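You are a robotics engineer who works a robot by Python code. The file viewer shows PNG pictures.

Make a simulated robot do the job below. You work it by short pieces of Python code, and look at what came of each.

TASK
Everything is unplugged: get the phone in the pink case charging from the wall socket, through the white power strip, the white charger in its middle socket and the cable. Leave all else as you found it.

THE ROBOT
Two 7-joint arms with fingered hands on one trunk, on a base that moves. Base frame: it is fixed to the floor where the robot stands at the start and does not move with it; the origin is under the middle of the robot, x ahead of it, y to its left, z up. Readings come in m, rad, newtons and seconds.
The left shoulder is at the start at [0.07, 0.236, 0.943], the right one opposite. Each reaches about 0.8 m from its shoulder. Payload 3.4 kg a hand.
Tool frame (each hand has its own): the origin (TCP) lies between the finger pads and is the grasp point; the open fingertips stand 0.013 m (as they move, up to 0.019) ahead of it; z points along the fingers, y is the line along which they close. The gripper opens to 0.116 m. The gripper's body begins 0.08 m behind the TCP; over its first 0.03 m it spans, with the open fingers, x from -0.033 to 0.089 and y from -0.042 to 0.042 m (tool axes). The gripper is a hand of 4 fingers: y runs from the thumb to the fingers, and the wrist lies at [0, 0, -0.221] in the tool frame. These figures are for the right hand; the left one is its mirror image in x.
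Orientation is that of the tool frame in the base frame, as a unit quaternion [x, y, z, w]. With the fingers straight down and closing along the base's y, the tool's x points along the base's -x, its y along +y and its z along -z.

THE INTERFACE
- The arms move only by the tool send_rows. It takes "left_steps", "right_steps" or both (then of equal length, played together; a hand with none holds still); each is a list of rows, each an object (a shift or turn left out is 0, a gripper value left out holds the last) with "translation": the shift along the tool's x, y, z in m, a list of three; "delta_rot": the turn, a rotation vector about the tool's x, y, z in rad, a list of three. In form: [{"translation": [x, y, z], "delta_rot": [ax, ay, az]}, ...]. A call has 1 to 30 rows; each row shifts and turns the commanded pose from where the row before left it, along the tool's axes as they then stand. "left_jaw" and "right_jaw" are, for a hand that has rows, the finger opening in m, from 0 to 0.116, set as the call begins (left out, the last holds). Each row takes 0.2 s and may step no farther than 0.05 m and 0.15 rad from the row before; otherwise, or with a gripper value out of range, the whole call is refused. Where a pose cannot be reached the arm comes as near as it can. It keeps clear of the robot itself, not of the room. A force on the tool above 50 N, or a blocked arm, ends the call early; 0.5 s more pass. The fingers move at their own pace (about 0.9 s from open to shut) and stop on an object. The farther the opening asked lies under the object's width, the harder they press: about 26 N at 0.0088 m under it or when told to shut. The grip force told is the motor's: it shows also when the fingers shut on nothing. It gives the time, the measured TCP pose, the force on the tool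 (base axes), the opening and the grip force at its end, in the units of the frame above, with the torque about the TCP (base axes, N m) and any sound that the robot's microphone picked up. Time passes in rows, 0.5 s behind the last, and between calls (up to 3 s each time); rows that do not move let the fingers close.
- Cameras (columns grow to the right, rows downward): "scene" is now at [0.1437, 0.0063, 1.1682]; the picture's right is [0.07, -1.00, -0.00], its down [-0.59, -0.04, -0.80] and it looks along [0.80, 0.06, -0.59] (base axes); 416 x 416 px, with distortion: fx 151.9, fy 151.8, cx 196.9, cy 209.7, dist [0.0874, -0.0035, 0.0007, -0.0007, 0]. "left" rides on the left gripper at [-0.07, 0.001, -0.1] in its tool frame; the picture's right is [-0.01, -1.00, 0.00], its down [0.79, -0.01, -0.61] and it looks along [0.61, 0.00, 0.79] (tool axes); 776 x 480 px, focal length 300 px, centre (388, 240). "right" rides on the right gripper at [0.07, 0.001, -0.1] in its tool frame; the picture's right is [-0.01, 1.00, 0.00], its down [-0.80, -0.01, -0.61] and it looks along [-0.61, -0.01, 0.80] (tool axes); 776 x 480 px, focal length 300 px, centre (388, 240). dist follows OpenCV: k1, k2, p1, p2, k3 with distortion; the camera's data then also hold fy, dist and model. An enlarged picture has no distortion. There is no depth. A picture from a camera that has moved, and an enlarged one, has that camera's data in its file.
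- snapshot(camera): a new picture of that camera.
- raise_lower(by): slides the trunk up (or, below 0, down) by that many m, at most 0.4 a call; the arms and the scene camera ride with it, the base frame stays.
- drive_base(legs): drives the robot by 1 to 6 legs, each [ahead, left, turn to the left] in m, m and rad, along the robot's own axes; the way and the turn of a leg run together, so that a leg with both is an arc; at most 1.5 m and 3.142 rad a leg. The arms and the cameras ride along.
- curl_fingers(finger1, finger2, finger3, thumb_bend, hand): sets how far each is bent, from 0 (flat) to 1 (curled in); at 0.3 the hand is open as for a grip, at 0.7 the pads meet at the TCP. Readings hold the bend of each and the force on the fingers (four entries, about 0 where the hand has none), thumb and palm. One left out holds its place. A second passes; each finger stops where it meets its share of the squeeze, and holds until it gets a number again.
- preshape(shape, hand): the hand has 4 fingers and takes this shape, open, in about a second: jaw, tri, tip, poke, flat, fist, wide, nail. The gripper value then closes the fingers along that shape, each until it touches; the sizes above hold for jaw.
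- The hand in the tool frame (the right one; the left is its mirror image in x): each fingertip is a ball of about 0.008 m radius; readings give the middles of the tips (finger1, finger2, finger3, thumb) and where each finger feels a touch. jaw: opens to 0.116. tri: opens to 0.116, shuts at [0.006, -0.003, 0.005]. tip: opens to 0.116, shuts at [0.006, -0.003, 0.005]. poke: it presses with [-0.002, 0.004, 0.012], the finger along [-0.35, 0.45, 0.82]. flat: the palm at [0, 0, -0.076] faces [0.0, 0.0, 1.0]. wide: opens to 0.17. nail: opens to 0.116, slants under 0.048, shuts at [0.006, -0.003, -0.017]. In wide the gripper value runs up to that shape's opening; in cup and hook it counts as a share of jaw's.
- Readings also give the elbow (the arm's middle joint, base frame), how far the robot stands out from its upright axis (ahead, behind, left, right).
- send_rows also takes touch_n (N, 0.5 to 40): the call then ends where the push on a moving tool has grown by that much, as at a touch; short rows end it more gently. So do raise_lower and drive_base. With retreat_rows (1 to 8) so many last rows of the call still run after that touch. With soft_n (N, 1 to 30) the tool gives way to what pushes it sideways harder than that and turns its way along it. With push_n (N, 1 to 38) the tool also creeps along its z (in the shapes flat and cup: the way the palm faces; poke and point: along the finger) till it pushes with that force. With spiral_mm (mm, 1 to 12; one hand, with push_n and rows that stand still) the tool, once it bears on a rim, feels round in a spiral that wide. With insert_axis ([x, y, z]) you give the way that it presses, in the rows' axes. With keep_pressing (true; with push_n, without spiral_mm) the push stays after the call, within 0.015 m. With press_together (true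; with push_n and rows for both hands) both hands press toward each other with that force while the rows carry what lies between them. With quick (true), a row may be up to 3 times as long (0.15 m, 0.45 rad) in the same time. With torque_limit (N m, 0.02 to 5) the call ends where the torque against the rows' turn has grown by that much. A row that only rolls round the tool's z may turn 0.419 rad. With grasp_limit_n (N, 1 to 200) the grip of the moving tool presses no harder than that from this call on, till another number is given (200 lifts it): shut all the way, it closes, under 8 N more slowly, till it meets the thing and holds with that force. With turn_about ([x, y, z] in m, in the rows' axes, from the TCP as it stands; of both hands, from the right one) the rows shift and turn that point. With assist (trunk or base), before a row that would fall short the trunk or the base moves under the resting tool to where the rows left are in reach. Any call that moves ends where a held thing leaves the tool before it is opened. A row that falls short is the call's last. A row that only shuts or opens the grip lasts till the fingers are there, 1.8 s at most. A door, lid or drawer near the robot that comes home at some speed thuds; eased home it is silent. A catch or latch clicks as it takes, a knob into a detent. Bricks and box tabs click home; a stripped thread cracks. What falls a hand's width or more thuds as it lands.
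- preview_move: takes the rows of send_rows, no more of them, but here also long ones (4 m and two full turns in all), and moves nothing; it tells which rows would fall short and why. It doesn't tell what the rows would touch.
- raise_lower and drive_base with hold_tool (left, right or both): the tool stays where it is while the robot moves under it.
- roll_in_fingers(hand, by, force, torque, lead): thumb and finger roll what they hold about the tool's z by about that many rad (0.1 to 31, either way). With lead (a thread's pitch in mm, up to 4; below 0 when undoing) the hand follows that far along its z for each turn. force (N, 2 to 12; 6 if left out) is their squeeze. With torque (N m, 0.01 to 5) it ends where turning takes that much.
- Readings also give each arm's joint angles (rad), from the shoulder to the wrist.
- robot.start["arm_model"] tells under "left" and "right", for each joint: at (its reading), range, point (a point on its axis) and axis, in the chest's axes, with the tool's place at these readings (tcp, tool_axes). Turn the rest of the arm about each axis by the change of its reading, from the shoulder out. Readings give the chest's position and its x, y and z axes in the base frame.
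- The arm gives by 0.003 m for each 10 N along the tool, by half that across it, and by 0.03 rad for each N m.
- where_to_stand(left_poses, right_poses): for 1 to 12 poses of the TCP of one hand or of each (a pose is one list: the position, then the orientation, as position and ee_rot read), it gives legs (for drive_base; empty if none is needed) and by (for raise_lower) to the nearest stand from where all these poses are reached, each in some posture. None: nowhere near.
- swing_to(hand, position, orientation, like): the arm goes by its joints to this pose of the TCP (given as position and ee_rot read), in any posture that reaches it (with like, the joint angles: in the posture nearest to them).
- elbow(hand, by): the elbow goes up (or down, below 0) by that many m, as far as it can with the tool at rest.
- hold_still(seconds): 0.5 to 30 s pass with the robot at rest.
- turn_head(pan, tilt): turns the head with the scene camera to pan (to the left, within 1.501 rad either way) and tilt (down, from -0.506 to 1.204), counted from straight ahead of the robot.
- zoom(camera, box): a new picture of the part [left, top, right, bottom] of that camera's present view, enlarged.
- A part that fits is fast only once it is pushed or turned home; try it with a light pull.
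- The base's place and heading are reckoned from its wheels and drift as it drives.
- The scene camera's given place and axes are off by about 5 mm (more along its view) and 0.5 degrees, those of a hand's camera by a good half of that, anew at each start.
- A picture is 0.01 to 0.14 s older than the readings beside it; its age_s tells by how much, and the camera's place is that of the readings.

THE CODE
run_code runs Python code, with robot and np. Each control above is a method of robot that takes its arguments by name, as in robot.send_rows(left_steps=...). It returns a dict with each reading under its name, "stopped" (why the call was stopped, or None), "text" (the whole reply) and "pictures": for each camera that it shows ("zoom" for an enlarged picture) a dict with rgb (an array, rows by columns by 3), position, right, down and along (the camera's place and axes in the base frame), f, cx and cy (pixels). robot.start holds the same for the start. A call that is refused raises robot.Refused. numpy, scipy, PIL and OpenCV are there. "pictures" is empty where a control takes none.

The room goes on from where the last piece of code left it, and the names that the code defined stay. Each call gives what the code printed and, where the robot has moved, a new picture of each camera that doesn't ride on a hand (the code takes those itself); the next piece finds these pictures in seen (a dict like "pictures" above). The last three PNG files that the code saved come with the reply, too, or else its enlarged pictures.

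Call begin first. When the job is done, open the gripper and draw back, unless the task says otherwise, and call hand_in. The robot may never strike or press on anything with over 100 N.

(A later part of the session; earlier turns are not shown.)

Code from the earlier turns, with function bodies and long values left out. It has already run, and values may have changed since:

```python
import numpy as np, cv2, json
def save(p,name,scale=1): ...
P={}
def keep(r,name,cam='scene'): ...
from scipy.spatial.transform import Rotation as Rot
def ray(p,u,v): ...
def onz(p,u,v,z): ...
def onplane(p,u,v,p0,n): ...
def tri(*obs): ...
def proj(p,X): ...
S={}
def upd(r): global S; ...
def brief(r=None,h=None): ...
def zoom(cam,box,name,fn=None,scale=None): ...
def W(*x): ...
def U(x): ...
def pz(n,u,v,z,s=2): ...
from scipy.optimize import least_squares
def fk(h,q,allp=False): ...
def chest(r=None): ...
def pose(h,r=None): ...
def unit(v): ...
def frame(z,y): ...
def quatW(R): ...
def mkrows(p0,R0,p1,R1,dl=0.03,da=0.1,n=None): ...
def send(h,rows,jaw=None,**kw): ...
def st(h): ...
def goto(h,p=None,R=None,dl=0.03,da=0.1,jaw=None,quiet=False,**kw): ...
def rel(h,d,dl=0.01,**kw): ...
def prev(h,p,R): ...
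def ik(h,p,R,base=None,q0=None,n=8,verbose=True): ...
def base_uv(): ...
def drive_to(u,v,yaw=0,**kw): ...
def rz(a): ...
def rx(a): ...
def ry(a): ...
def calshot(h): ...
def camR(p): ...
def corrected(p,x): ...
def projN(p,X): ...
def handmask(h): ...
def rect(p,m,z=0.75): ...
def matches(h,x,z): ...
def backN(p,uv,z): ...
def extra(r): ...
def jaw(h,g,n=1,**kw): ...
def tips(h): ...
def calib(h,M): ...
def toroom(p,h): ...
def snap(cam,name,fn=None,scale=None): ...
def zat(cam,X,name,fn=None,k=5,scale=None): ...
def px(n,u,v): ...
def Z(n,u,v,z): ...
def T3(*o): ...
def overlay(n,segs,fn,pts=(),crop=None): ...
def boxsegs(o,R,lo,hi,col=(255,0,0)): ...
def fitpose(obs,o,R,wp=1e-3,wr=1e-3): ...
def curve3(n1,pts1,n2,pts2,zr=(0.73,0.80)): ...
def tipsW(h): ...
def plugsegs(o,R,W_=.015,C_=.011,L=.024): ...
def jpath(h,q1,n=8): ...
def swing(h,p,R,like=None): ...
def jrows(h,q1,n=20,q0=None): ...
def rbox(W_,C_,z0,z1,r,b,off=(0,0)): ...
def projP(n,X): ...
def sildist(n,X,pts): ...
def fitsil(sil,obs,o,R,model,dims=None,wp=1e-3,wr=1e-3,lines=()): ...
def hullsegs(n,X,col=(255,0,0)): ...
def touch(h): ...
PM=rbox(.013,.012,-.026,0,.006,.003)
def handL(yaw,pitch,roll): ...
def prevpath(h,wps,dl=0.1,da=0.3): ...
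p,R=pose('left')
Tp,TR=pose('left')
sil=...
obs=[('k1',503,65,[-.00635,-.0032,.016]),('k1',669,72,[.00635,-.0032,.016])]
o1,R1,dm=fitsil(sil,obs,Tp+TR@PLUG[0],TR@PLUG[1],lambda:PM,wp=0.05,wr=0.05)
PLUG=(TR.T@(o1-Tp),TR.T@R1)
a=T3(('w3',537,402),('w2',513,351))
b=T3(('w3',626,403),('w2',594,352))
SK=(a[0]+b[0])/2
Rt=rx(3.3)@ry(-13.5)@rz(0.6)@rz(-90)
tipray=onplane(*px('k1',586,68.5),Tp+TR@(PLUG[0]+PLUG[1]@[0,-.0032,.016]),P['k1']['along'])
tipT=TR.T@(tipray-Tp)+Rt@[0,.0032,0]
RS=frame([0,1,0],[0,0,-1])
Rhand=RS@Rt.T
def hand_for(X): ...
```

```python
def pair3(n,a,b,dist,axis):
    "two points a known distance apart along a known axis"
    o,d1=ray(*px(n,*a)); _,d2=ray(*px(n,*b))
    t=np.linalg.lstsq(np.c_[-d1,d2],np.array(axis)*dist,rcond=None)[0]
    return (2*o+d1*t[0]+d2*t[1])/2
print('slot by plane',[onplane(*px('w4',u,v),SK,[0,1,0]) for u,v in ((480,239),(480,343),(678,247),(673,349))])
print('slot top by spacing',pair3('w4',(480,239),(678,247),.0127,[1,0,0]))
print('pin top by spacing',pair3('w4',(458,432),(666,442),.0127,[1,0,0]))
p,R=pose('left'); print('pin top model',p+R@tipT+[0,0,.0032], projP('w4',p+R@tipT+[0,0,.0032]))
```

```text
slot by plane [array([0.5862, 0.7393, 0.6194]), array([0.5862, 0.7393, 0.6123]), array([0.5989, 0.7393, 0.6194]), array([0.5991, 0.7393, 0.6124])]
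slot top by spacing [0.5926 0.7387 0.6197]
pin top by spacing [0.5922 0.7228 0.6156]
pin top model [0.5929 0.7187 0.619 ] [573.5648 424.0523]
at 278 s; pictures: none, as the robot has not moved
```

```python
rel('left',[0.0003,0.010,0.0],dl=0.005,touch_n=2)
rel('left',[0,0.014,0.0],dl=0.0007,touch_n=1.5); upd(robot.hold_still(seconds=0.5)); st('left')
zat('left',SK+[0,-0.005,0],'w5','a.png',k=6);
```

```text
left p [0.5943 0.689  0.6038] z [-0.057  0.973 -0.224] y [-0.998 -0.058  0.004] F [ 0.  -0.6 -1.3] T [-0.02 -0.01 -0.03] gap 0.0173 gf 14.1 ff [11.5, 0.0, 0.0, 0.0, 11.1, 0.0] j [0.344, 1.145, -1.262, 1.23, 0.054, -1.491, -2.203]
STOPPED: stopped in row 9 (left hand): the force on the tool changed by as much as was asked; the commanded pose now lies on the row's line, as far along as the tool got
  >> stopped in row 9 (left hand): the force on the tool changed by as much as was asked; the commanded pose now lies on the row's line, as far along as the tool got
left p [0.5941 0.6927 0.6025] z [-0.057  0.973 -0.224] y [-0.998 -0.058  0.004] F [ 0.1 -1.3 -0.2] T [-0.02 -0.   -0.02] gap 0.0173 gf 14.5 ff [11.4, 0.0, 0.1, 0.0, 11.0, 0.1] j [0.342, 1.145, -1.262, 1.216, 0.052, -1.477, -2.203]
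left p [0.5941 0.6927 0.6025] z [-0.057  0.973 -0.224] y [-0.998 -0.058  0.004] F [ 0.2 -1.7 -0.5] T [ 0.01 -0.04 -0.04] gap 0.0173 gf 14.0 ff [11.5, 0.1, 0.0, 0.1, 11.1, 0.1] j [0.342, 1.145, -1.262, 1.216, 0.052, -1.477, -2.203]
at 282 s; pictures: scene, a.png
```

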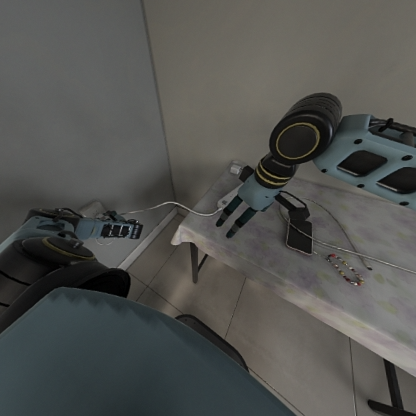

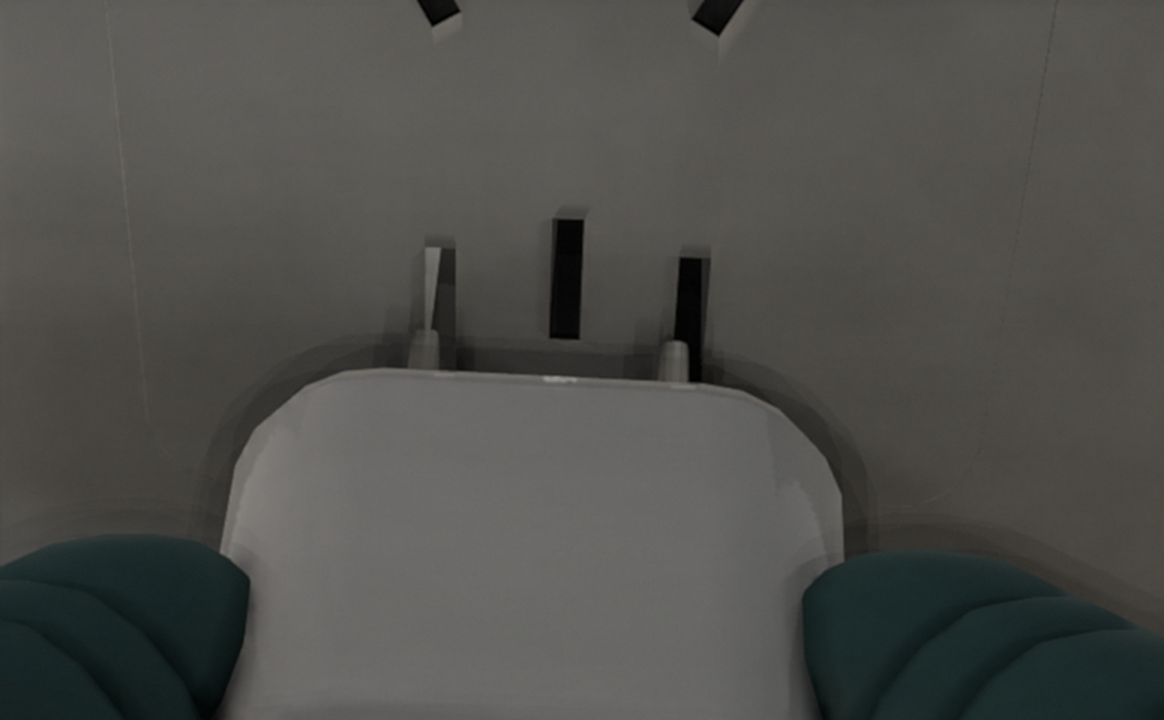

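```python
p,R=pose('left')
pt=[onplane(*px('w5',u,v),SK-[0,0.0003,0],[0,1,0]) for u,v in ((425.5,331),(676,341))]; sl=[onplane(*px('w5',u,v),SK,[0,1,0]) for u,v in ((440,248),(694,258))]
print(pt,sl)
tipT_top=R.T@(np.mean(pt,0)-p); print(tipT_top)
# refit in picture k1 with the tip fixed
def f(x):
    R2=TR@rx(x[0])@ry(x[1])@rz(x[2]-90); o2=Tp+TR@(tipT_top+x[8:11]*1e-3)-R2@[0,-.0032,.016]
    X=o2+rbox(x[3]*1e-3,x[4]*1e-3,-x[5]*1e-3,0,x[6]*1e-3,x[7]*1e-3)@R2.T
    out=list(sildist('k1',X,sil['k1']))
    for n,u,v,m in obs: out+=list(projP(n,o2+R2@np.array(m))-[u,v])
    return np.r_[out,(x[3:8]-[13.3,12.5,26.5,6,3])/[.5,.4,1,1,1],x[8:11]/0.5]
s=least_squares(f,[3,-14,0,13,12,26,6,3,0,0,0]); print(s.x,s.fun.round(1))
```

```text
[array([0.5852, 0.739 , 0.6154]), array([0.5981, 0.739 , 0.6154])] [array([0.5859, 0.7393, 0.6198]), array([0.5987, 0.7393, 0.6198])]
[-0.0229 -0.0001  0.0423]
[  3.4576 -15.1926   1.109   14.0848  13.3486  26.3343   6.7264   3.2826
  -0.3868  -0.7882  -0.5024] [-1.2  0.7  0.3 -1.5  0.3 -0.1 -1.2  2.1 -0.6  1.6 -0.  -0.5 -1.5 -0.8
  0.9  1.9  0.4  1.6 -0.3 -1.   0.3  1.6  2.1 -0.2  0.7  0.3 -0.8 -1.6
 -1. ]
at 282 s; pictures: none, as the robot has not moved
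```

```python
Rt=rx(3.3)@ry(-15.2)@rz(0.8)@rz(-90); Rhand=RS@Rt.T
tgt=np.mean(sl,0)+[0,0,-0.0004]
rel('left',[0,-0.002,0])
goto('left',tgt+[0,-0.0018,0]-Rhand@tipT_top,Rhand,dl=0.002,da=0.01); upd(robot.hold_still(seconds=0.5))
p,R=pose('left'); print(p+R@tipT_top-tgt)
zat('left',SK+[0,-0.005,0],'w5',None,k=6); overlay('w5',[],'a.png',pts=[tgt+[sx*.00635,-0.0015,0] for sx in (-1,1)]);
```

```text
left p [0.5951 0.6915 0.6034] z [-0.057  0.973 -0.224] y [-0.998 -0.058  0.004] F [-0.  -0.4  0. ] T [-0.01 -0.02  0.03] gap 0.0173 gf 14.1 ff [11.4, 0.0, 0.0, 0.0, 11.1, 0.0] j [0.344, 1.145, -1.26, 1.222, 0.054, -1.482, -2.204]
left p [0.5947 0.6912 0.6068] z [-0.053  0.964 -0.262] y [-0.999 -0.055 -0.   ] F [0.2 0.4 0.1] T [-0.05 -0.02  0.  ] gap 0.0173 gf 13.6 ff [11.3, 0.0, 0.0, 0.1, 10.9, 0.0] j [0.339, 1.192, -1.25, 1.285, 0.084, -1.464, -2.211]
   err [-0.      0.0005 -0.0016] [ 0.    -0.001 -0.001]
[-0.     -0.0013 -0.0015]
at 284 s; pictures: scene, a.png
```

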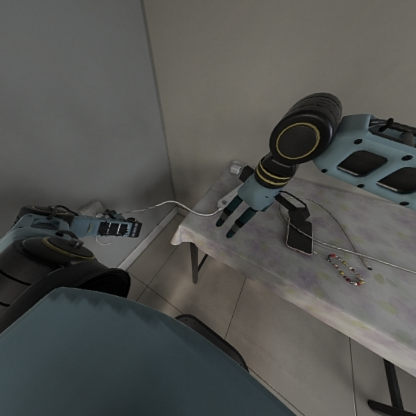

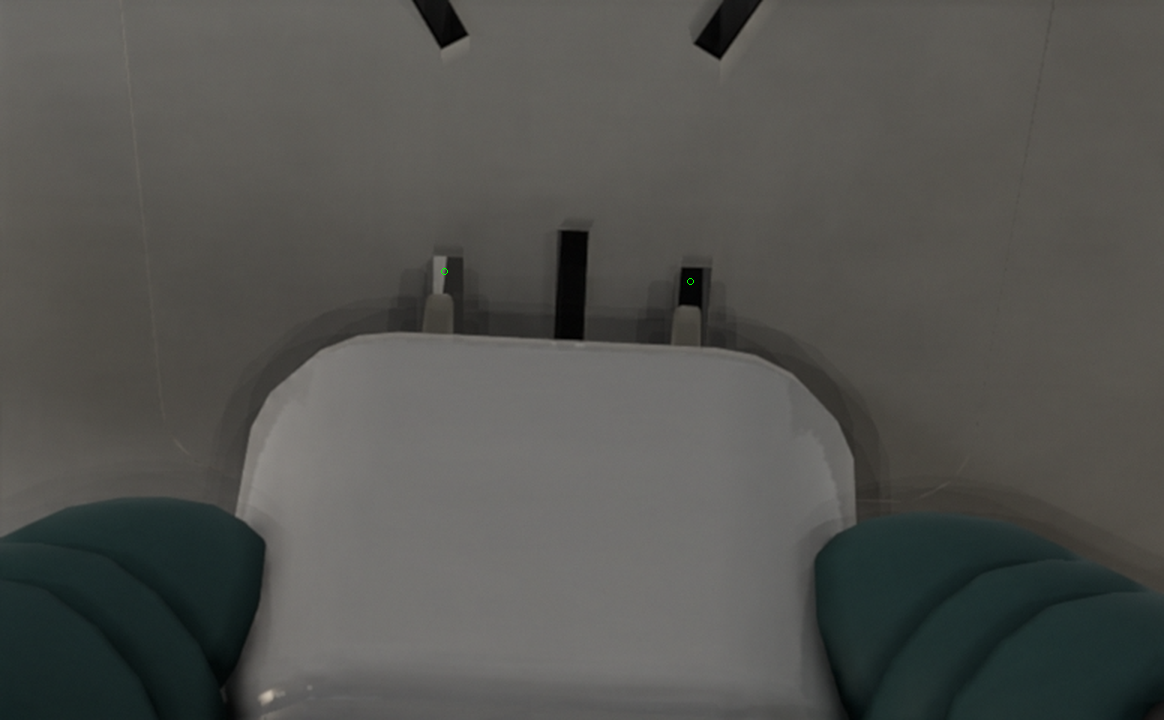

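```python
rel('left',[0.0003,0,0.0011]); upd(robot.hold_still(seconds=0.5))
zat('left',SK+[0,-0.005,0],'w5','a.png',k=6)
rel('left',[0,0.008,0.0],dl=0.0007,touch_n=5); upd(robot.hold_still(seconds=0.5)); st('left')
zat('left',SK+[0,-0.005,0],'w6','b.png',k=5);
```

```text
left p [0.5943 0.6912 0.6089] z [-0.053  0.964 -0.262] y [-0.999 -0.055 -0.   ] F [ 0.7  0.3 -0.3] T [-0.02  0.03  0.01] gap 0.0174 gf 14.3 ff [11.5, 0.0, 0.0, 0.0, 11.2, 0.1] j [0.337, 1.197, -1.25, 1.29, 0.086, -1.468, -2.211]
STOPPED: stopped in row 10 (left hand): the force on the tool changed by as much as was asked; the commanded pose now lies on the row's line, as far along as the tool got
  >> stopped in row 10 (left hand): the force on the tool changed by as much as was asked; the commanded pose now lies on the row's line, as far along as the tool got
left p [0.5949 0.6935 0.6098] z [-0.051  0.964 -0.26 ] y [-0.999 -0.053 -0.   ] F [ 0.3 -1.7  0.4] T [-0.02 -0.02 -0.04] gap 0.0173 gf 14.1 ff [10.9, 0.0, 0.1, 0.0, 10.6, 0.1] j [0.337, 1.196, -1.248, 1.285, 0.084, -1.463, -2.211]
left p [0.5949 0.6935 0.6098] z [-0.053  0.964 -0.262] y [-0.999 -0.055 -0.   ] F [ 0.7 -2.2 -0.1] T [ 0.01  0.01 -0.05] gap 0.0173 gf 14.3 ff [10.5, 0.1, 0.0, 0.0, 10.4, 0.0] j [0.337, 1.197, -1.248, 1.285, 0.084, -1.463, -2.211]
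at 289 s; pictures: scene, a.png, b.png
```

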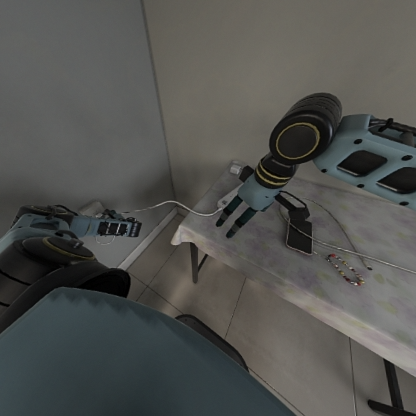

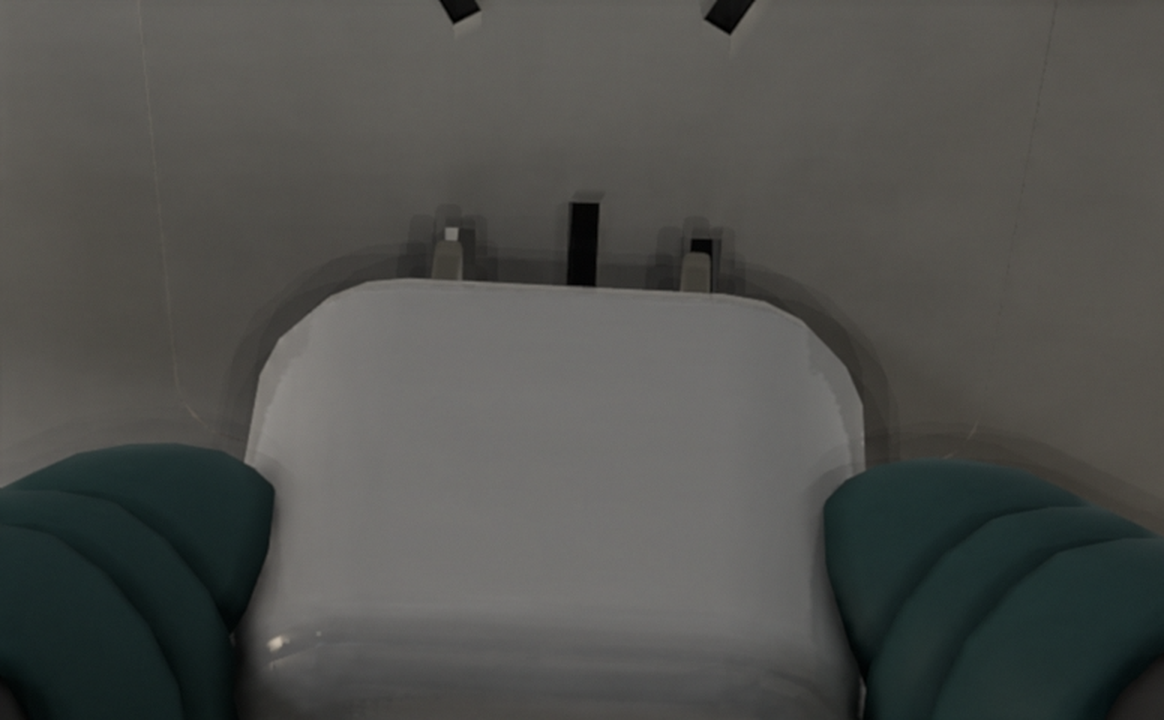

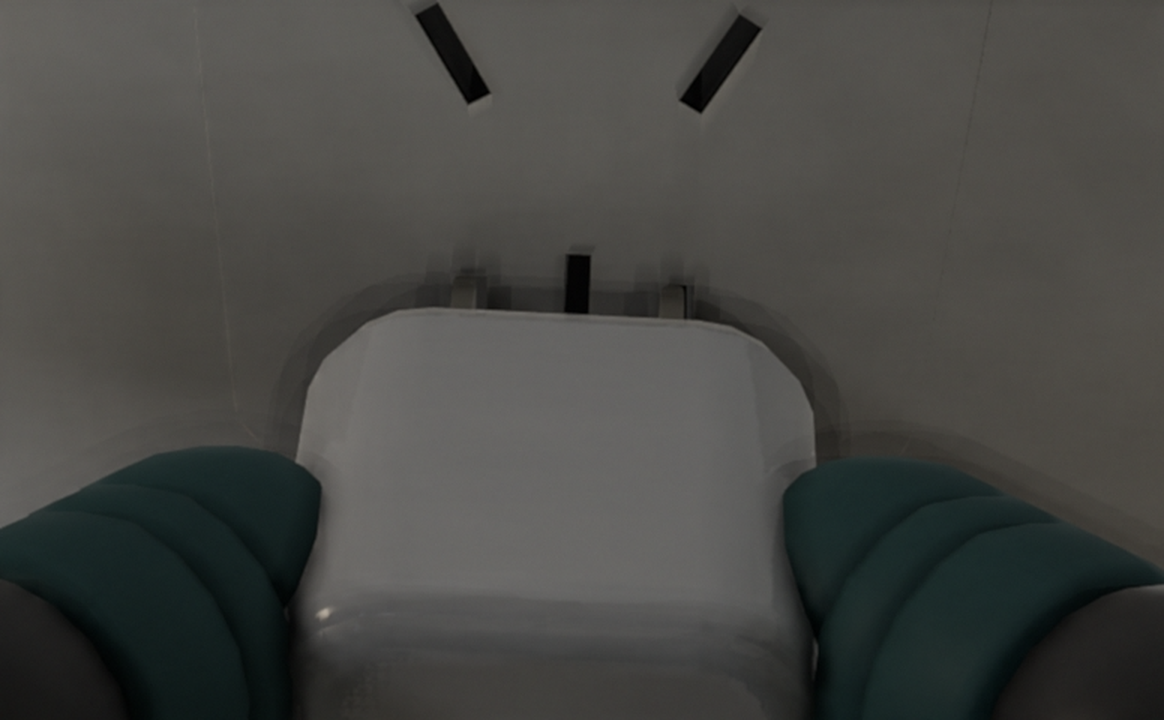

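```python
rel('left',[0.0003,-0.0004,-0.0003],grasp_limit_n=22)
p,R=pose('left'); p_before=p
r=send('left',[{}]*5,push_n=18,spiral_mm=1.5,insert_axis=(R.T@[0,1,0]).tolist()); st('left'); tips('left'); print(pose('left')[0]-p_before)
zat('left',SK+[0,-0.005,0],'w6','b.png',k=3);
```

```text
left p [0.5948 0.6935 0.6097] z [-0.053  0.964 -0.262] y [-0.999 -0.055 -0.   ] F [ 0.5 -2.  -1.1] T [-0.01  0.04 -0.02] gap 0.0168 gf 22.0 ff [19.2, 0.0, 0.1, 0.0, 19.1, 0.0] j [0.337, 1.197, -1.248, 1.285, 0.086, -1.463, -2.211]
STOPPED: stopped in row 5 (left hand): it sank and bears again, or is held from two sides; the commanded pose is now the measured one
  >> the left tool went since the first touch: [0.0027, 0.0107, -0.003] | stopped in row 5 (left hand): it sank and bears again, or is held from two sides; the commanded pose is now the measured one
left p [0.5962 0.7043 0.6067] z [-0.06   0.975 -0.214] y [-0.998 -0.06   0.006] F [ 1.3 -4.3 -1. ] T [ 0.06  0.02 -0.04] gap 0.0168 gf 21.6 ff [19.3, 0.0, 0.0, 0.1, 20.5, 0.1] j [0.347, 1.138, -1.255, 1.175, 0.045, -1.452, -2.215]
left jaw gap 0.0168 bend [0.64, 0.72, 0.73, 0.63] [[-0.0184, 0.0165, 0.0032], [0.0194, 0.0043, 0.0021], [0.0187, -0.003, 0.0005], [-0.0193, -0.0157, 0.0028]]
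[ 0.0014  0.0108 -0.003 ]
at 295 s; pictures: scene, b.png
```

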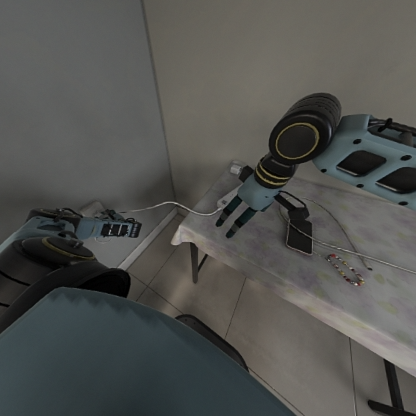

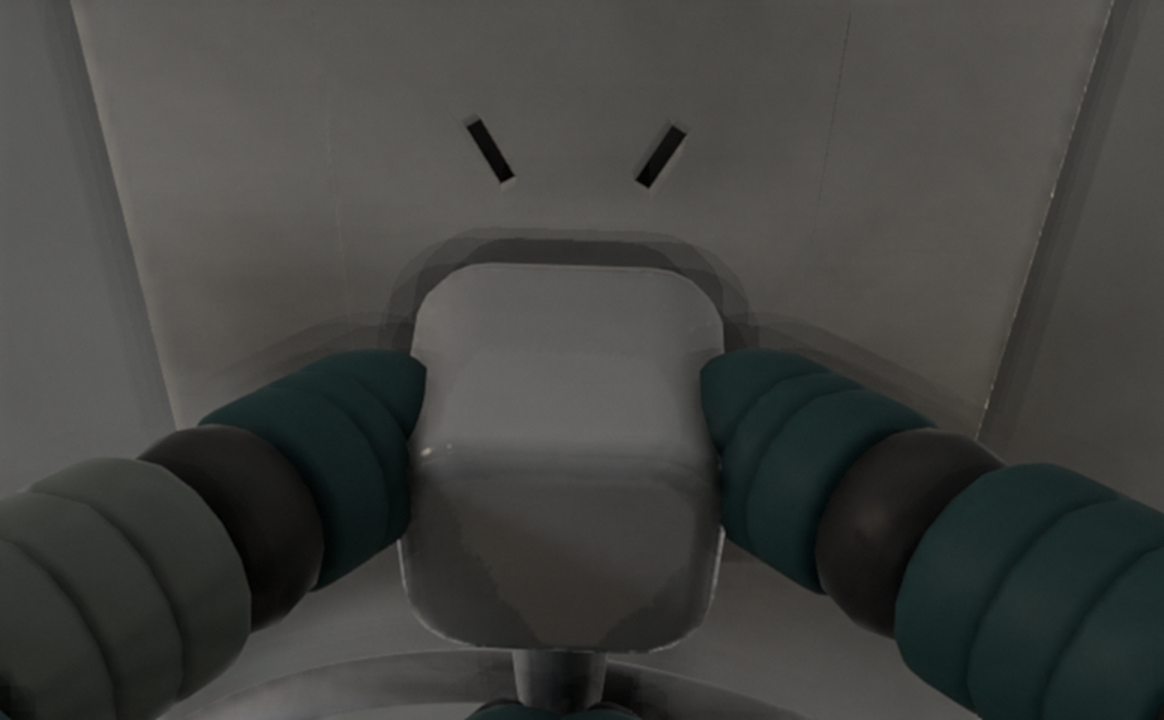

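```python
r=rel('left',[0,0.012,0.0],dl=0.001,touch_n=22); tips('left'); print(pose('left')[0]-p_before)
zat('left',SK+[0,-0.005,0],'w6','b.png',k=3);
```

```text
STOPPED: stopped in row 12 (left hand): the force on the tool changed by as much as was asked; the commanded pose now lies on the row's line, as far along as the tool got
  >> stopped in row 12 (left hand): the force on the tool changed by as much as was asked; the commanded pose now lies on the row's line, as far along as the tool got
left p [0.5964 0.7047 0.6063] z [-0.06   0.976 -0.211] y [-0.998 -0.059  0.007] F [-1.3 -7.2  2. ] T [0.09 0.01 0.  ] gap 0.0168 gf 22.7 ff [20.9, 0.0, 0.1, 0.1, 20.3, 0.0] j [0.347, 1.129, -1.253, 1.159, 0.044, -1.449, -2.217]
left jaw gap 0.0168 bend [0.64, 0.72, 0.73, 0.63] [[-0.0184, 0.0165, 0.0032], [0.0194, 0.0043, 0.0021], [0.0187, -0.003, 0.0005], [-0.0185, -0.0144, 0.0029]]
[ 0.0016  0.0111 -0.0034]
at 298 s; pictures: scene, b.png
```

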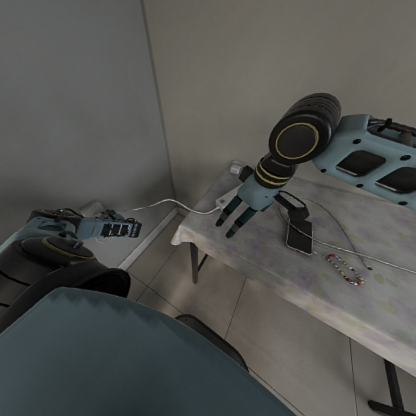

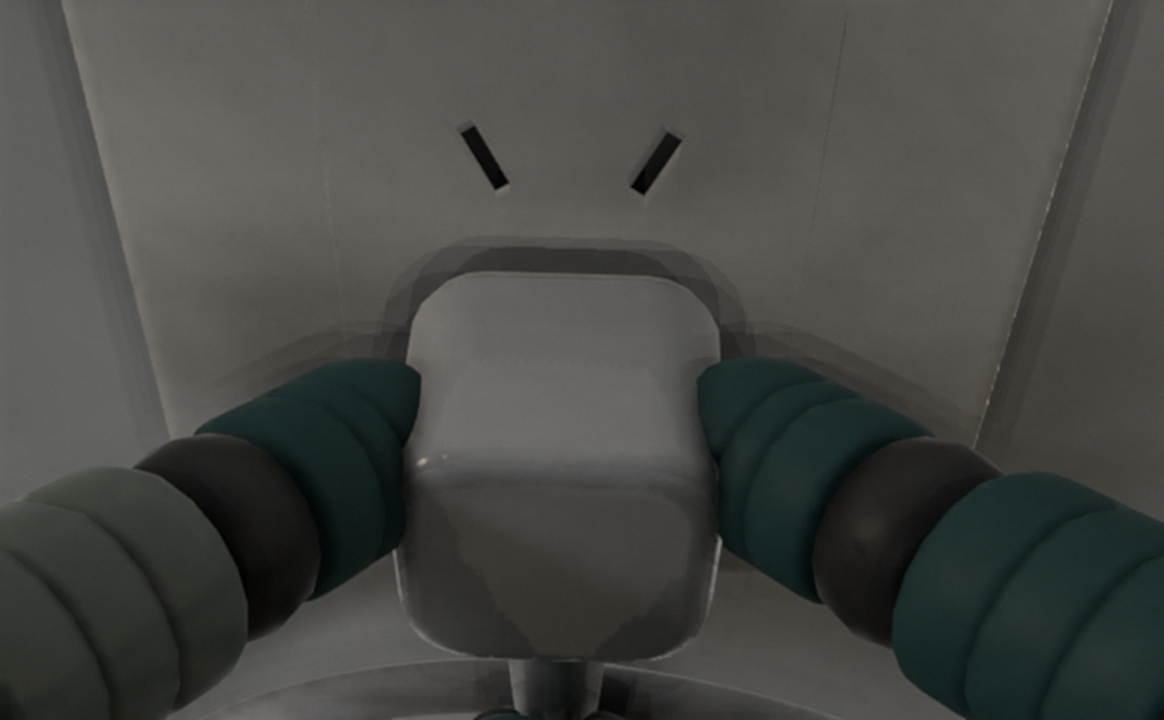

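```python
rel('left',[0,-0.002,0])
jaw('left',0.04,5,grasp_limit_n=200); st('left')
zat('left',SK+[0,-0.005,0],'w6','a.png',k=3)
p,R=pose('left'); rel('left',-0.035*R[:,2],dl=0.007,touch_n=3)
Rv=handL(90,45,0); 
tp=SK+[0,-0.07,0.05]
prev('left',tp,Rv); ik('left',tp,Rv,n=1)
```

```text
left p [0.5963 0.7043 0.6066] z [-0.06   0.976 -0.211] y [-0.998 -0.059  0.007] F [ 1.  -1.7 -0.5] T [ 0.01  0.04 -0.04] gap 0.0168 gf 21.8 ff [19.8, 0.1, 0.0, 0.1, 19.8, 0.0] j [0.346, 1.136, -1.253, 1.169, 0.044, -1.452, -2.217]
left p [0.5962 0.7043 0.6063] z [-0.059  0.975 -0.214] y [-0.998 -0.058  0.008] F [-0.7 -0.3 -0.5] T [-0.01  0.02  0.  ] gap 0.039 gf 0.1 ff [0.0, 0.0, 0.1, 0.0, 0.0, 0.0] j [0.346, 1.138, -1.251, 1.173, 0.045, -1.45, -2.217]
left p [0.5969 0.671  0.6129] z [-0.061  0.975 -0.215] y [-0.998 -0.061  0.007] F [-0.2  0.3  0.2] T [0.01 0.   0.01] gap 0.0391 gf 0.0 ff [0.1, 0.0, 0.1, 0.1, 0.0, 0.0] j [0.339, 1.161, -1.248, 1.319, 0.051, -1.574, -2.21]
every row is in reach
left fingertips at the last pose, as now bent (base frame): [[0.686, 0.564, 0.677], [0.681, 0.538, 0.65], [0.736, 0.527, 0.65], [0.741, 0.554, 0.677]]
  margin 0.64 [-0.26  1.79 -0.64  1.75  0.7  -1.02 -2.36] elbow [0.41 0.5  1.06]
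at 302 s; pictures: scene, a.png
```

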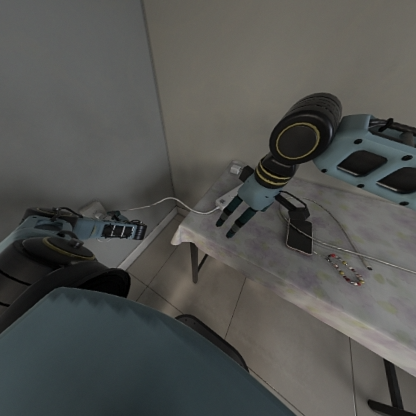

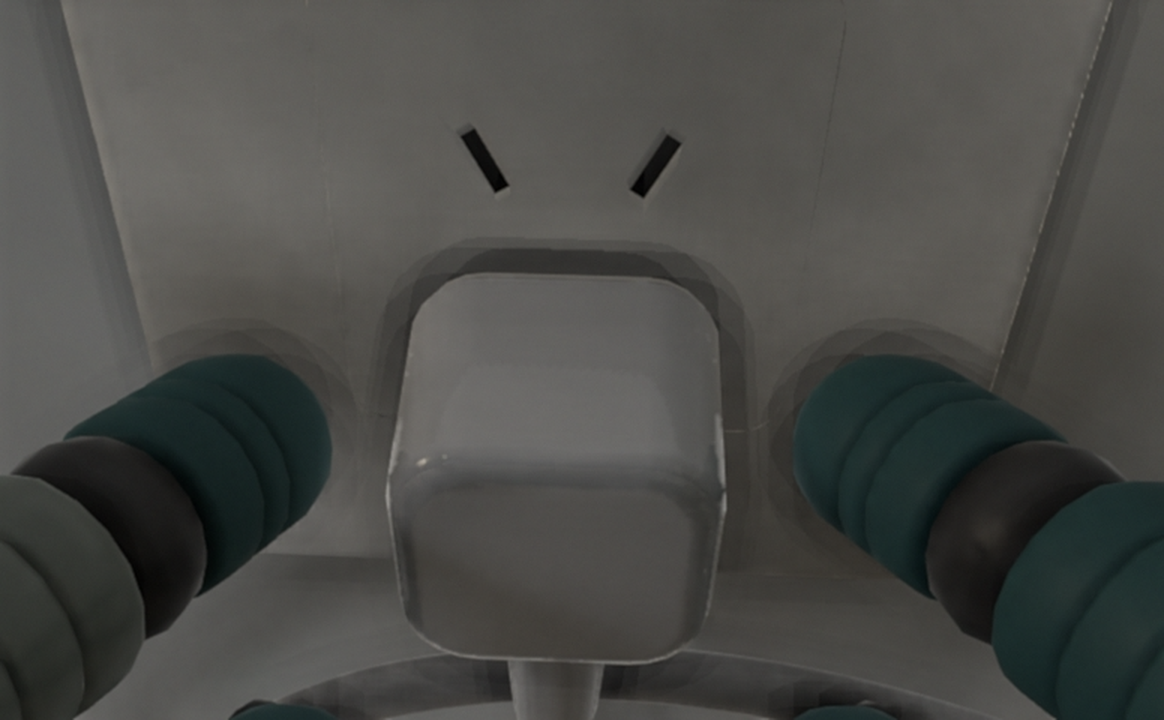

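```python
goto('left',SK+[0,-0.075,0.06],handL(90,35,0),dl=0.015,touch_n=4,jaw=0.06)
tp=SK+[0,-0.035,0.085]; Rv=handL(90,58,0); prev('left',tp,Rv)
goto('left',tp,Rv,dl=0.015,touch_n=4); upd(robot.hold_still(seconds=0.5)); print(U(S['left_elbow']))
zat('left',SK+[0,-0.015,0],'w7','a.png',k=5); snap('left','w8','b.png');
```

```text
left p [0.5947 0.6628 0.6758] z [ 0.001  0.823 -0.568] y [-1.    -0.001 -0.002] F [0.2 0.1 0.4] T [ 0.02 -0.02  0.02] gap 0.0596 gf 0.0 ff [0.0, 0.0, 0.0, 0.0, 0.1, 0.0] j [0.34, 1.644, -1.161, 1.801, 0.442, -1.29, -2.337]
   err [ 0.0014 -0.0015 -0.0009] [ 0.006 -0.002  0.001]
every row is in reach
left fingertips at the last pose, as now bent (base frame): [[0.682, 0.604, 0.708], [0.676, 0.573, 0.688], [0.751, 0.558, 0.688], [0.757, 0.59, 0.708]]
left p [0.5926 0.7041 0.7021] z [ 0.004  0.525 -0.851] y [-1.     0.001 -0.004] F [-0.3 -0.1 -0.1] T [ 0.01  0.01 -0.02] gap 0.0596 gf 0.1 ff [0.0, 0.0, 0.0, 0.0, 0.0, 0.0] j [0.403, 1.843, -1.119, 1.609, 1.133, -0.862, -2.925]
   err [-0.0006 -0.0002  0.0004] [-0.005 -0.004 -0.001]
[0.3631 0.4996 1.0791]
at 308 s; pictures: scene, a.png, b.png
```

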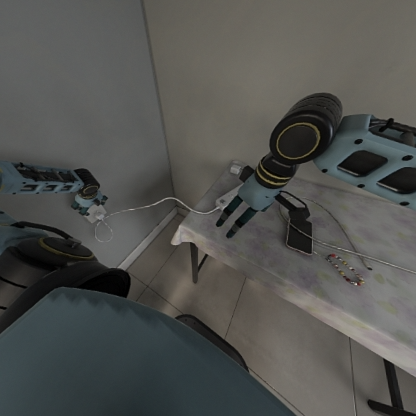

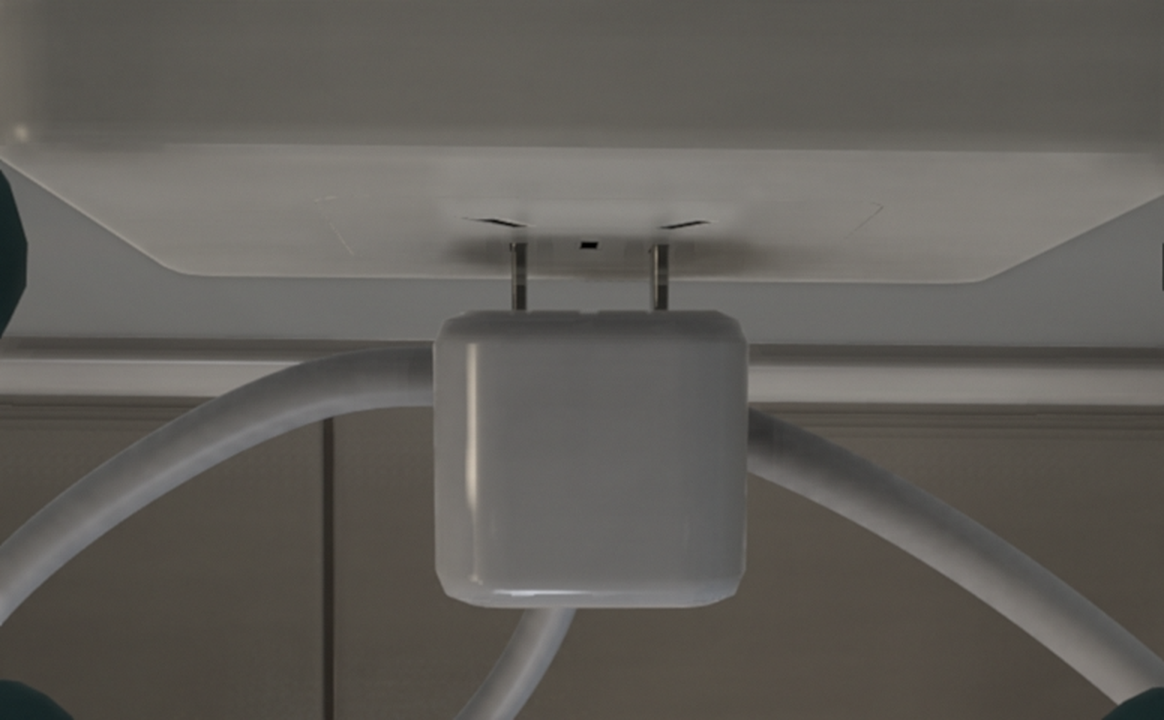

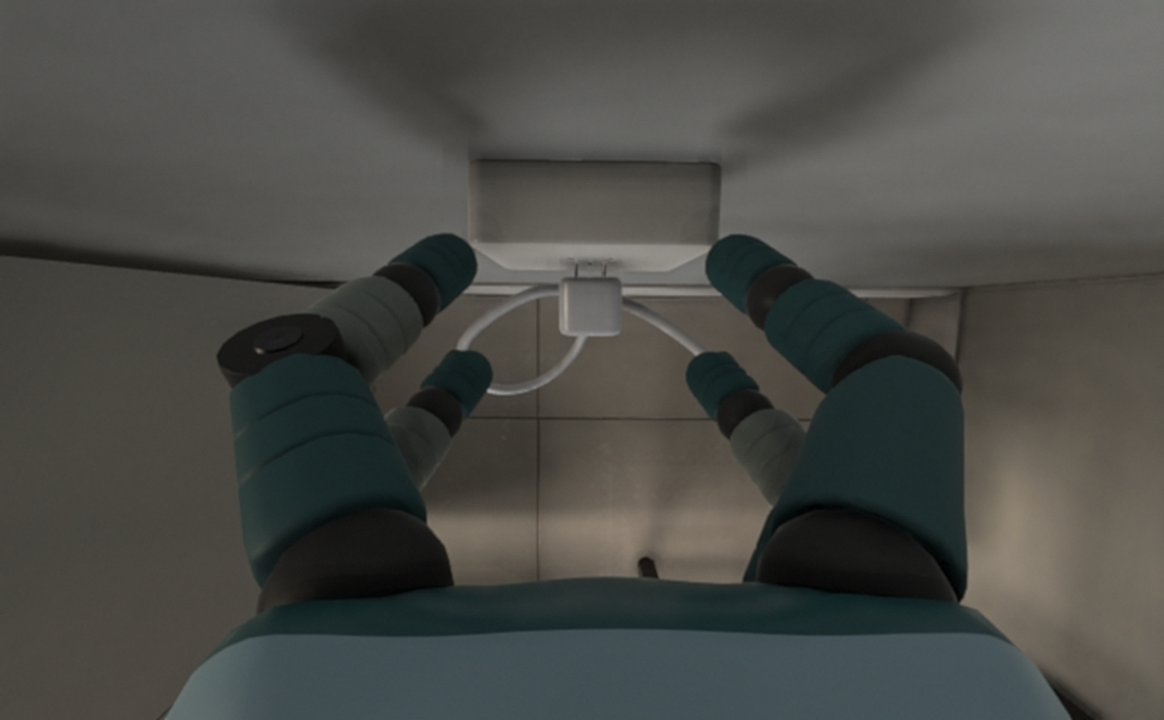

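```python
zat('scene',SK+[0,-0.03,-0.04],'w9','c.png',k=6)
back=Z('w7',590,606,0.627); print(back, Z('w7',590,311,0.628))
goto('left',SK+[0,-0.085,0.06],handL(90,35,0),dl=0.015,touch_n=4,quiet=True)
Rh=handL(90,5,0)
def push_pose(v): return np.array([0.5928,v,0.6163])-Rh@[0.019,0,0.011]
goto('left',push_pose(back[1]-0.015),Rh,dl=0.01,touch_n=4,jaw=0.0,grasp_limit_n=20); upd(robot.hold_still(seconds=0.5)); tips('left')
zat('left',SK+[0,-0.03,0],'w6','a.png',k=3);
```

```text
[0.5937 0.7025 0.627 ] [0.5934 0.7277 0.628 ]
left p [0.5922 0.6769 0.6373] z [ 0.001  0.996 -0.094] y [-1.     0.    -0.003] F [ 0.1 -0.5 -0.4] T [0.03 0.04 0.02] gap 0.0 gf 18.1 ff [0.1, 0.0, 0.1, 0.1, 0.1, 0.0] j [0.276, 1.185, -1.225, 1.347, -0.079, -1.635, -2.176]
   err [-0.0006 -0.0012  0.0011] [-0.007 -0.003 -0.   ]
left jaw gap 0.0 bend [0.71, 0.71, 0.72, 0.7] [[-0.0189, 0.0061, 0.0046], [0.0186, 0.005, 0.0036], [0.0193, -0.0047, 0.0041], [-0.0178, -0.0035, 0.0035]]
at 314 s; pictures: scene, c.png, a.png
```

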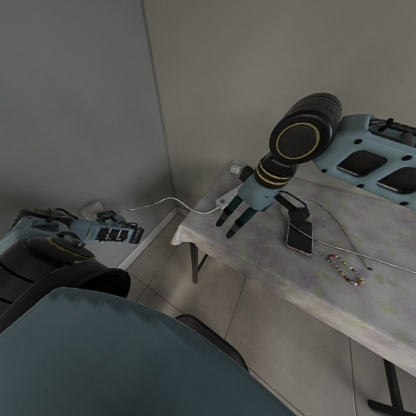

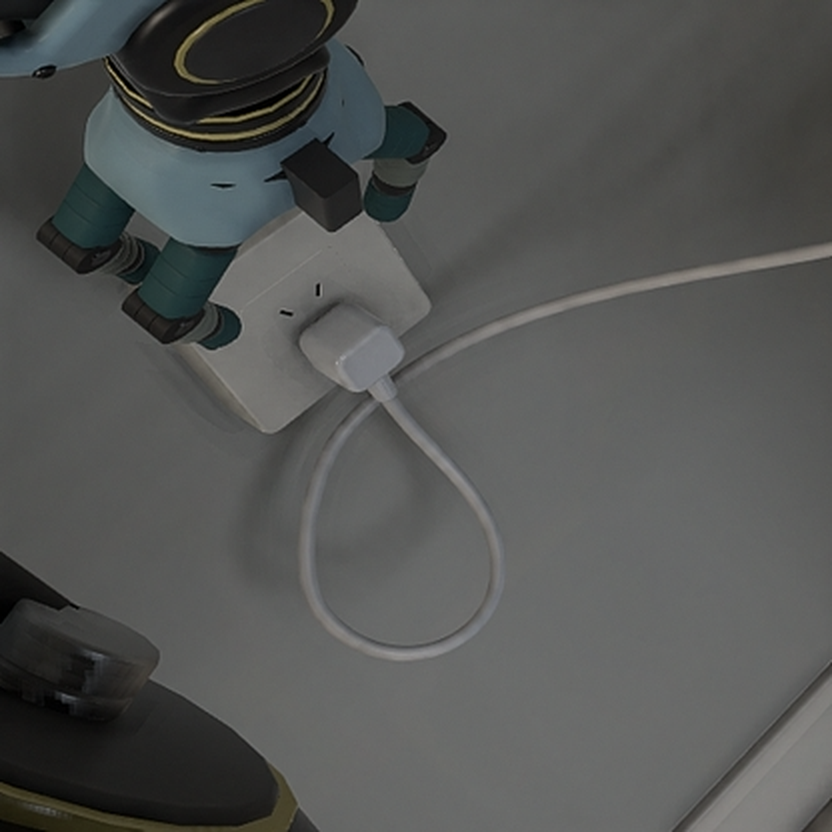

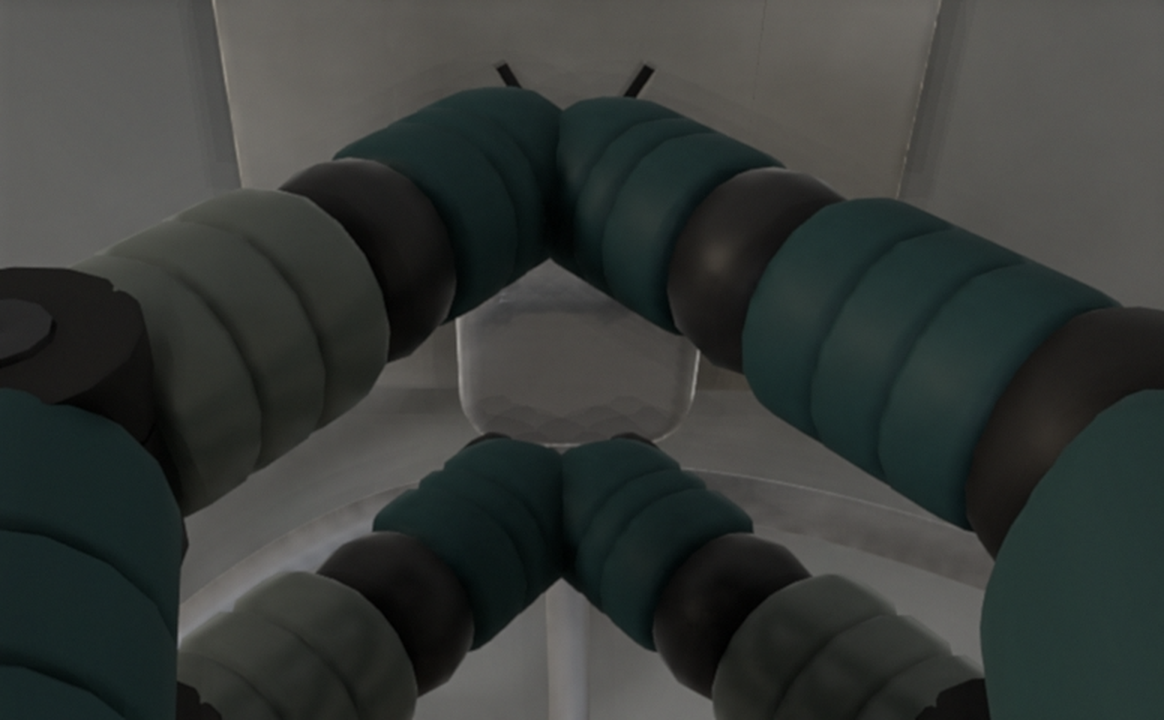

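```python
rel('left',[0.0005,0.022,-0.001],dl=0.001,touch_n=2); v0=pose('left')[0][1]
p,R=pose('left')
for F in (15,25,34):
    r=send('left',[{}]*10,push_n=F); st('left'); tips('left'); print(F,'travel',pose('left')[0][1]-v0)
zat('left',SK+[0,-0.03,0],'w6','a.png',k=3);
```

```text
STOPPED: stopped in row 15 (left hand): the force on the tool changed by as much as was asked; the commanded pose now lies on the row's line, as far along as the tool got
  >> stopped in row 15 (left hand): the force on the tool changed by as much as was asked; the commanded pose now lies on the row's line, as far along as the tool got
left p [0.5906 0.6903 0.6359] z [ 0.005  0.996 -0.094] y [-1.     0.004 -0.003] F [-0.3 -0.7  0.8] T [-0.02  0.01 -0.01] gap 0.0 gf 20.0 ff [0.0, 0.1, 0.0, 0.0, 0.0, 0.1] j [0.276, 1.189, -1.223, 1.311, -0.079, -1.593, -2.176]
left p [0.5909 0.6908 0.6355] z [ 0.004  0.996 -0.093] y [-1.     0.003 -0.002] F [ -1.5 -14.4   2.5] T [-0.17  0.02  0.07] gap 0.0 gf 20.4 ff [0.0, 0.0, 0.0, 0.1, 0.0, 0.0] j [0.278, 1.182, -1.222, 1.297, -0.079, -1.583, -2.176]
left jaw gap 0.0 bend [0.71, 0.71, 0.72, 0.7] [[-0.0189, 0.0061, 0.0046], [0.0186, 0.005, 0.0036], [0.0195, -0.0045, 0.0044], [-0.0178, -0.0035, 0.0035]]
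15 travel 0.0004689788311965648
left p [0.5937 0.6915 0.6362] z [ 0.008  0.995 -0.099] y [-1.     0.007 -0.003] F [ -2.7 -25.    2.6] T [-0.34  0.05  0.06] gap 0.0 gf 20.1 ff [0.0, 0.0, 0.0, 0.0, 0.0, 0.0] j [0.276, 1.183, -1.22, 1.292, -0.075, -1.571, -2.178]
left jaw gap 0.0 bend [0.71, 0.71, 0.72, 0.7] [[-0.0189, 0.0061, 0.0046], [0.0184, 0.0058, 0.0022], [0.0189, -0.0042, 0.0025], [-0.0178, -0.0035, 0.0035]]
25 travel 0.0011996068102859692
left p [0.5936 0.6924 0.6355] z [ 0.006  0.994 -0.105] y [-1.     0.005 -0.003] F [ -2.5 -34.2   5.3] T [-0.48  0.07  0.08] gap 0.0 gf 19.9 ff [0.0, 0.1, 0.0, 0.0, 0.0, 0.0] j [0.278, 1.182, -1.218, 1.281, -0.073, -1.557, -2.18]
left jaw gap 0.0 bend [0.71, 0.71, 0.72, 0.7] [[-0.0189, 0.0061, 0.0046], [0.0184, 0.0058, 0.0022], [0.0189, -0.0042, 0.0025], [-0.0178, -0.0035, 0.0035]]
34 travel 0.002102151160942145
at 324 s; pictures: scene, a.png
```

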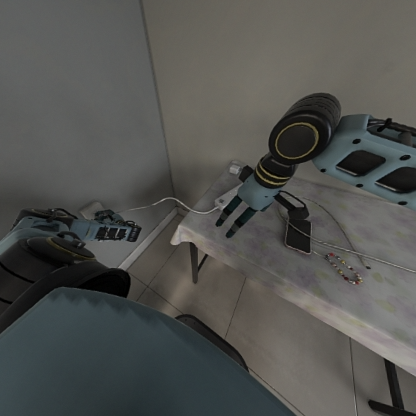

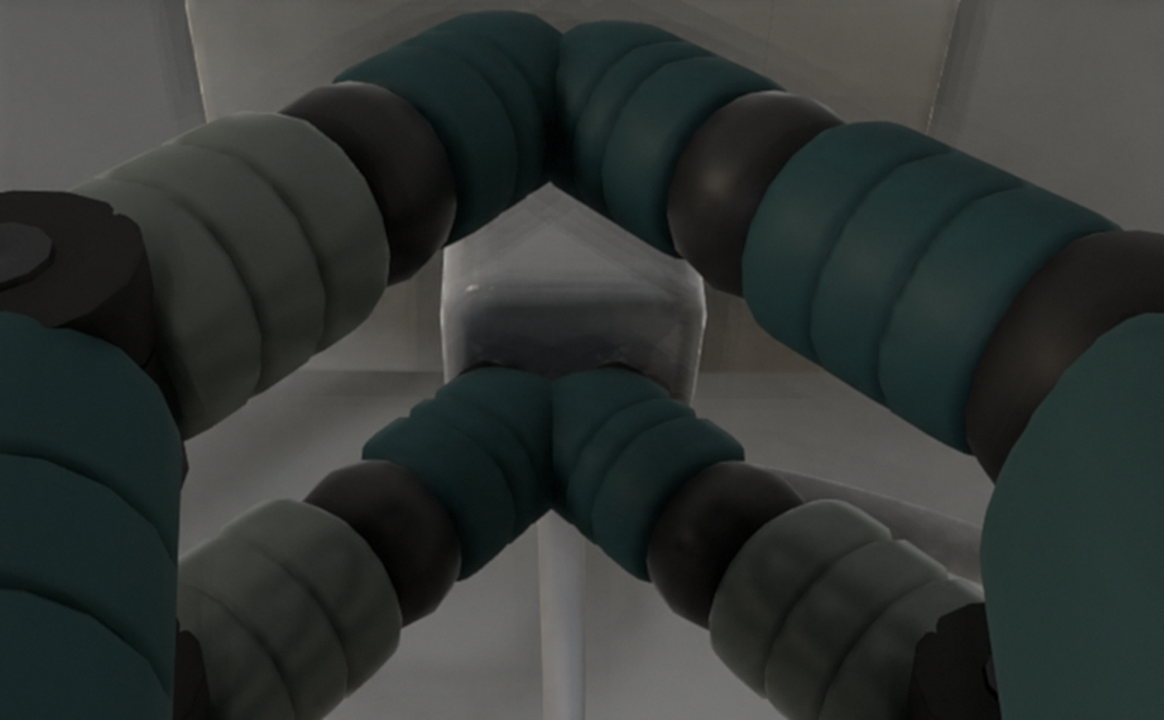

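```python
print([l for l in S['text'].split('\n')][-6:])
rel('left',[0,-0.005,0],dl=0.002)
Rh=handL(90,0,0)
goto('left',push_pose(back[1]-0.003)+[0.0005,0,0],Rh,dl=0.002,da=0.03)
rel('left',[0,0.01,0],dl=0.0007,touch_n=2); v0=pose('left')[0][1]
r=send('left',[{}]*8,push_n=25,keep_pressing=True); st('left'); print('travel',pose('left')[0][1]-v0)
for ax in (0,1):
    d=np.zeros(3); d[ax]=0.0005
    rows=[{'translation':(s*d).tolist()} for s in (1,1,0,-1,-1,-1,-1,0,1,1,1,1,0,-1,-1,0)]
    r=send('left',rows,push_n=28,keep_pressing=True); st('left'); print('travel',pose('left')[0][1]-v0)
```

```text
['trunk travel left (down, up): [-0.535, 0.405]', 'robot x, y, heading: [0.2979, -0.0671, -0.193]', 'stands out: [0.477, 0.263, 0.721, 0.323]', 'chest position: [0.2968, -0.0708, 1.0287]', 'chest axes: [[0.9814, -0.192, -0.0013], [0.192, 0.9814, 0.0039], [0.0005, -0.0041, 1.0]]', 'head pan, tilt: [0.55, 0.848]']
left p [0.5924 0.6927 0.6344] z [ 0.008  0.994 -0.107] y [-1.     0.007 -0.004] F [ -0.2 -23.    1.6] T [-0.34  0.02  0.03] gap 0.0 gf 20.1 ff [0.0, 0.0, 0.0, 0.0, 0.1, 0.0] j [0.274, 1.187, -1.218, 1.293, -0.072, -1.56, -2.178]
left p [0.5931 0.6904 0.6341] z [0.001 1.    0.007] y [-1.     0.001  0.004] F [ -0.8 -17.5  -0.4] T [-0.23 -0.04  0.01] gap 0.0 gf 20.1 ff [0.1, 0.0, 0.1, 0.0, 0.1, 0.0] j [0.29, 1.096, -1.241, 1.169, -0.152, -1.628, -2.166]
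   err [-0.0002  0.0019 -0.0012] [ 0.007  0.004 -0.001]
STOPPED: stopped in row 4 (left hand): the force on the tool changed by as much as was asked; the commanded pose now lies on the row's line, as far along as the tool got
  >> stopped in row 4 (left hand): the force on the tool changed by as much as was asked; the commanded pose now lies on the row's line, as far along as the tool got
left p [0.5942 0.6893 0.6336] z [-0.01   1.     0.012] y [-1.    -0.01   0.003] F [-0.5 -4.  -0.2] T [-0.04  0.03  0.02] gap 0.0 gf 19.9 ff [0.0, 0.0, 0.1, 0.0, 0.1, 0.1] j [0.291, 1.087, -1.239, 1.164, -0.154, -1.639, -2.168]
left p [0.5937 0.6908 0.634 ] z [-0.008  1.     0.002] y [-1.    -0.008  0.002] F [ -4.  -27.7  -0.8] T [-0.38  0.06  0.14] gap 0.0 gf 20.2 ff [0.0, 0.1, 0.0, 0.0, 0.1, 0.0] j [0.293, 1.087, -1.236, 1.157, -0.147, -1.621, -2.173]
travel 0.001434272325472996
  >> heard: snap
left p [0.5935 0.695  0.6351] z [-0.007  1.     0.001] y [-1.    -0.007  0.001] F [ -3.4 -28.    2.8] T [-0.42  0.04  0.14] gap 0.0 gf 20.7 ff [0.1, 0.1, 0.1, 0.0, 0.1, 0.1] j [0.293, 1.091, -1.234, 1.147, -0.147, -1.607, -2.171]
travel 0.005671588965124319
left p [0.5936 0.695  0.6352] z [-0.008  1.     0.002] y [-1.    -0.008  0.004] F [ -3.  -28.6   3. ] T [-0.42  0.06  0.11] gap 0.0 gf 20.1 ff [0.1, 0.0, 0.1, 0.1, 0.0, 0.0] j [0.293, 1.093, -1.234, 1.148, -0.145, -1.607, -2.173]
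travel 0.005690671217566279
at 336 s; pictures: scene
```

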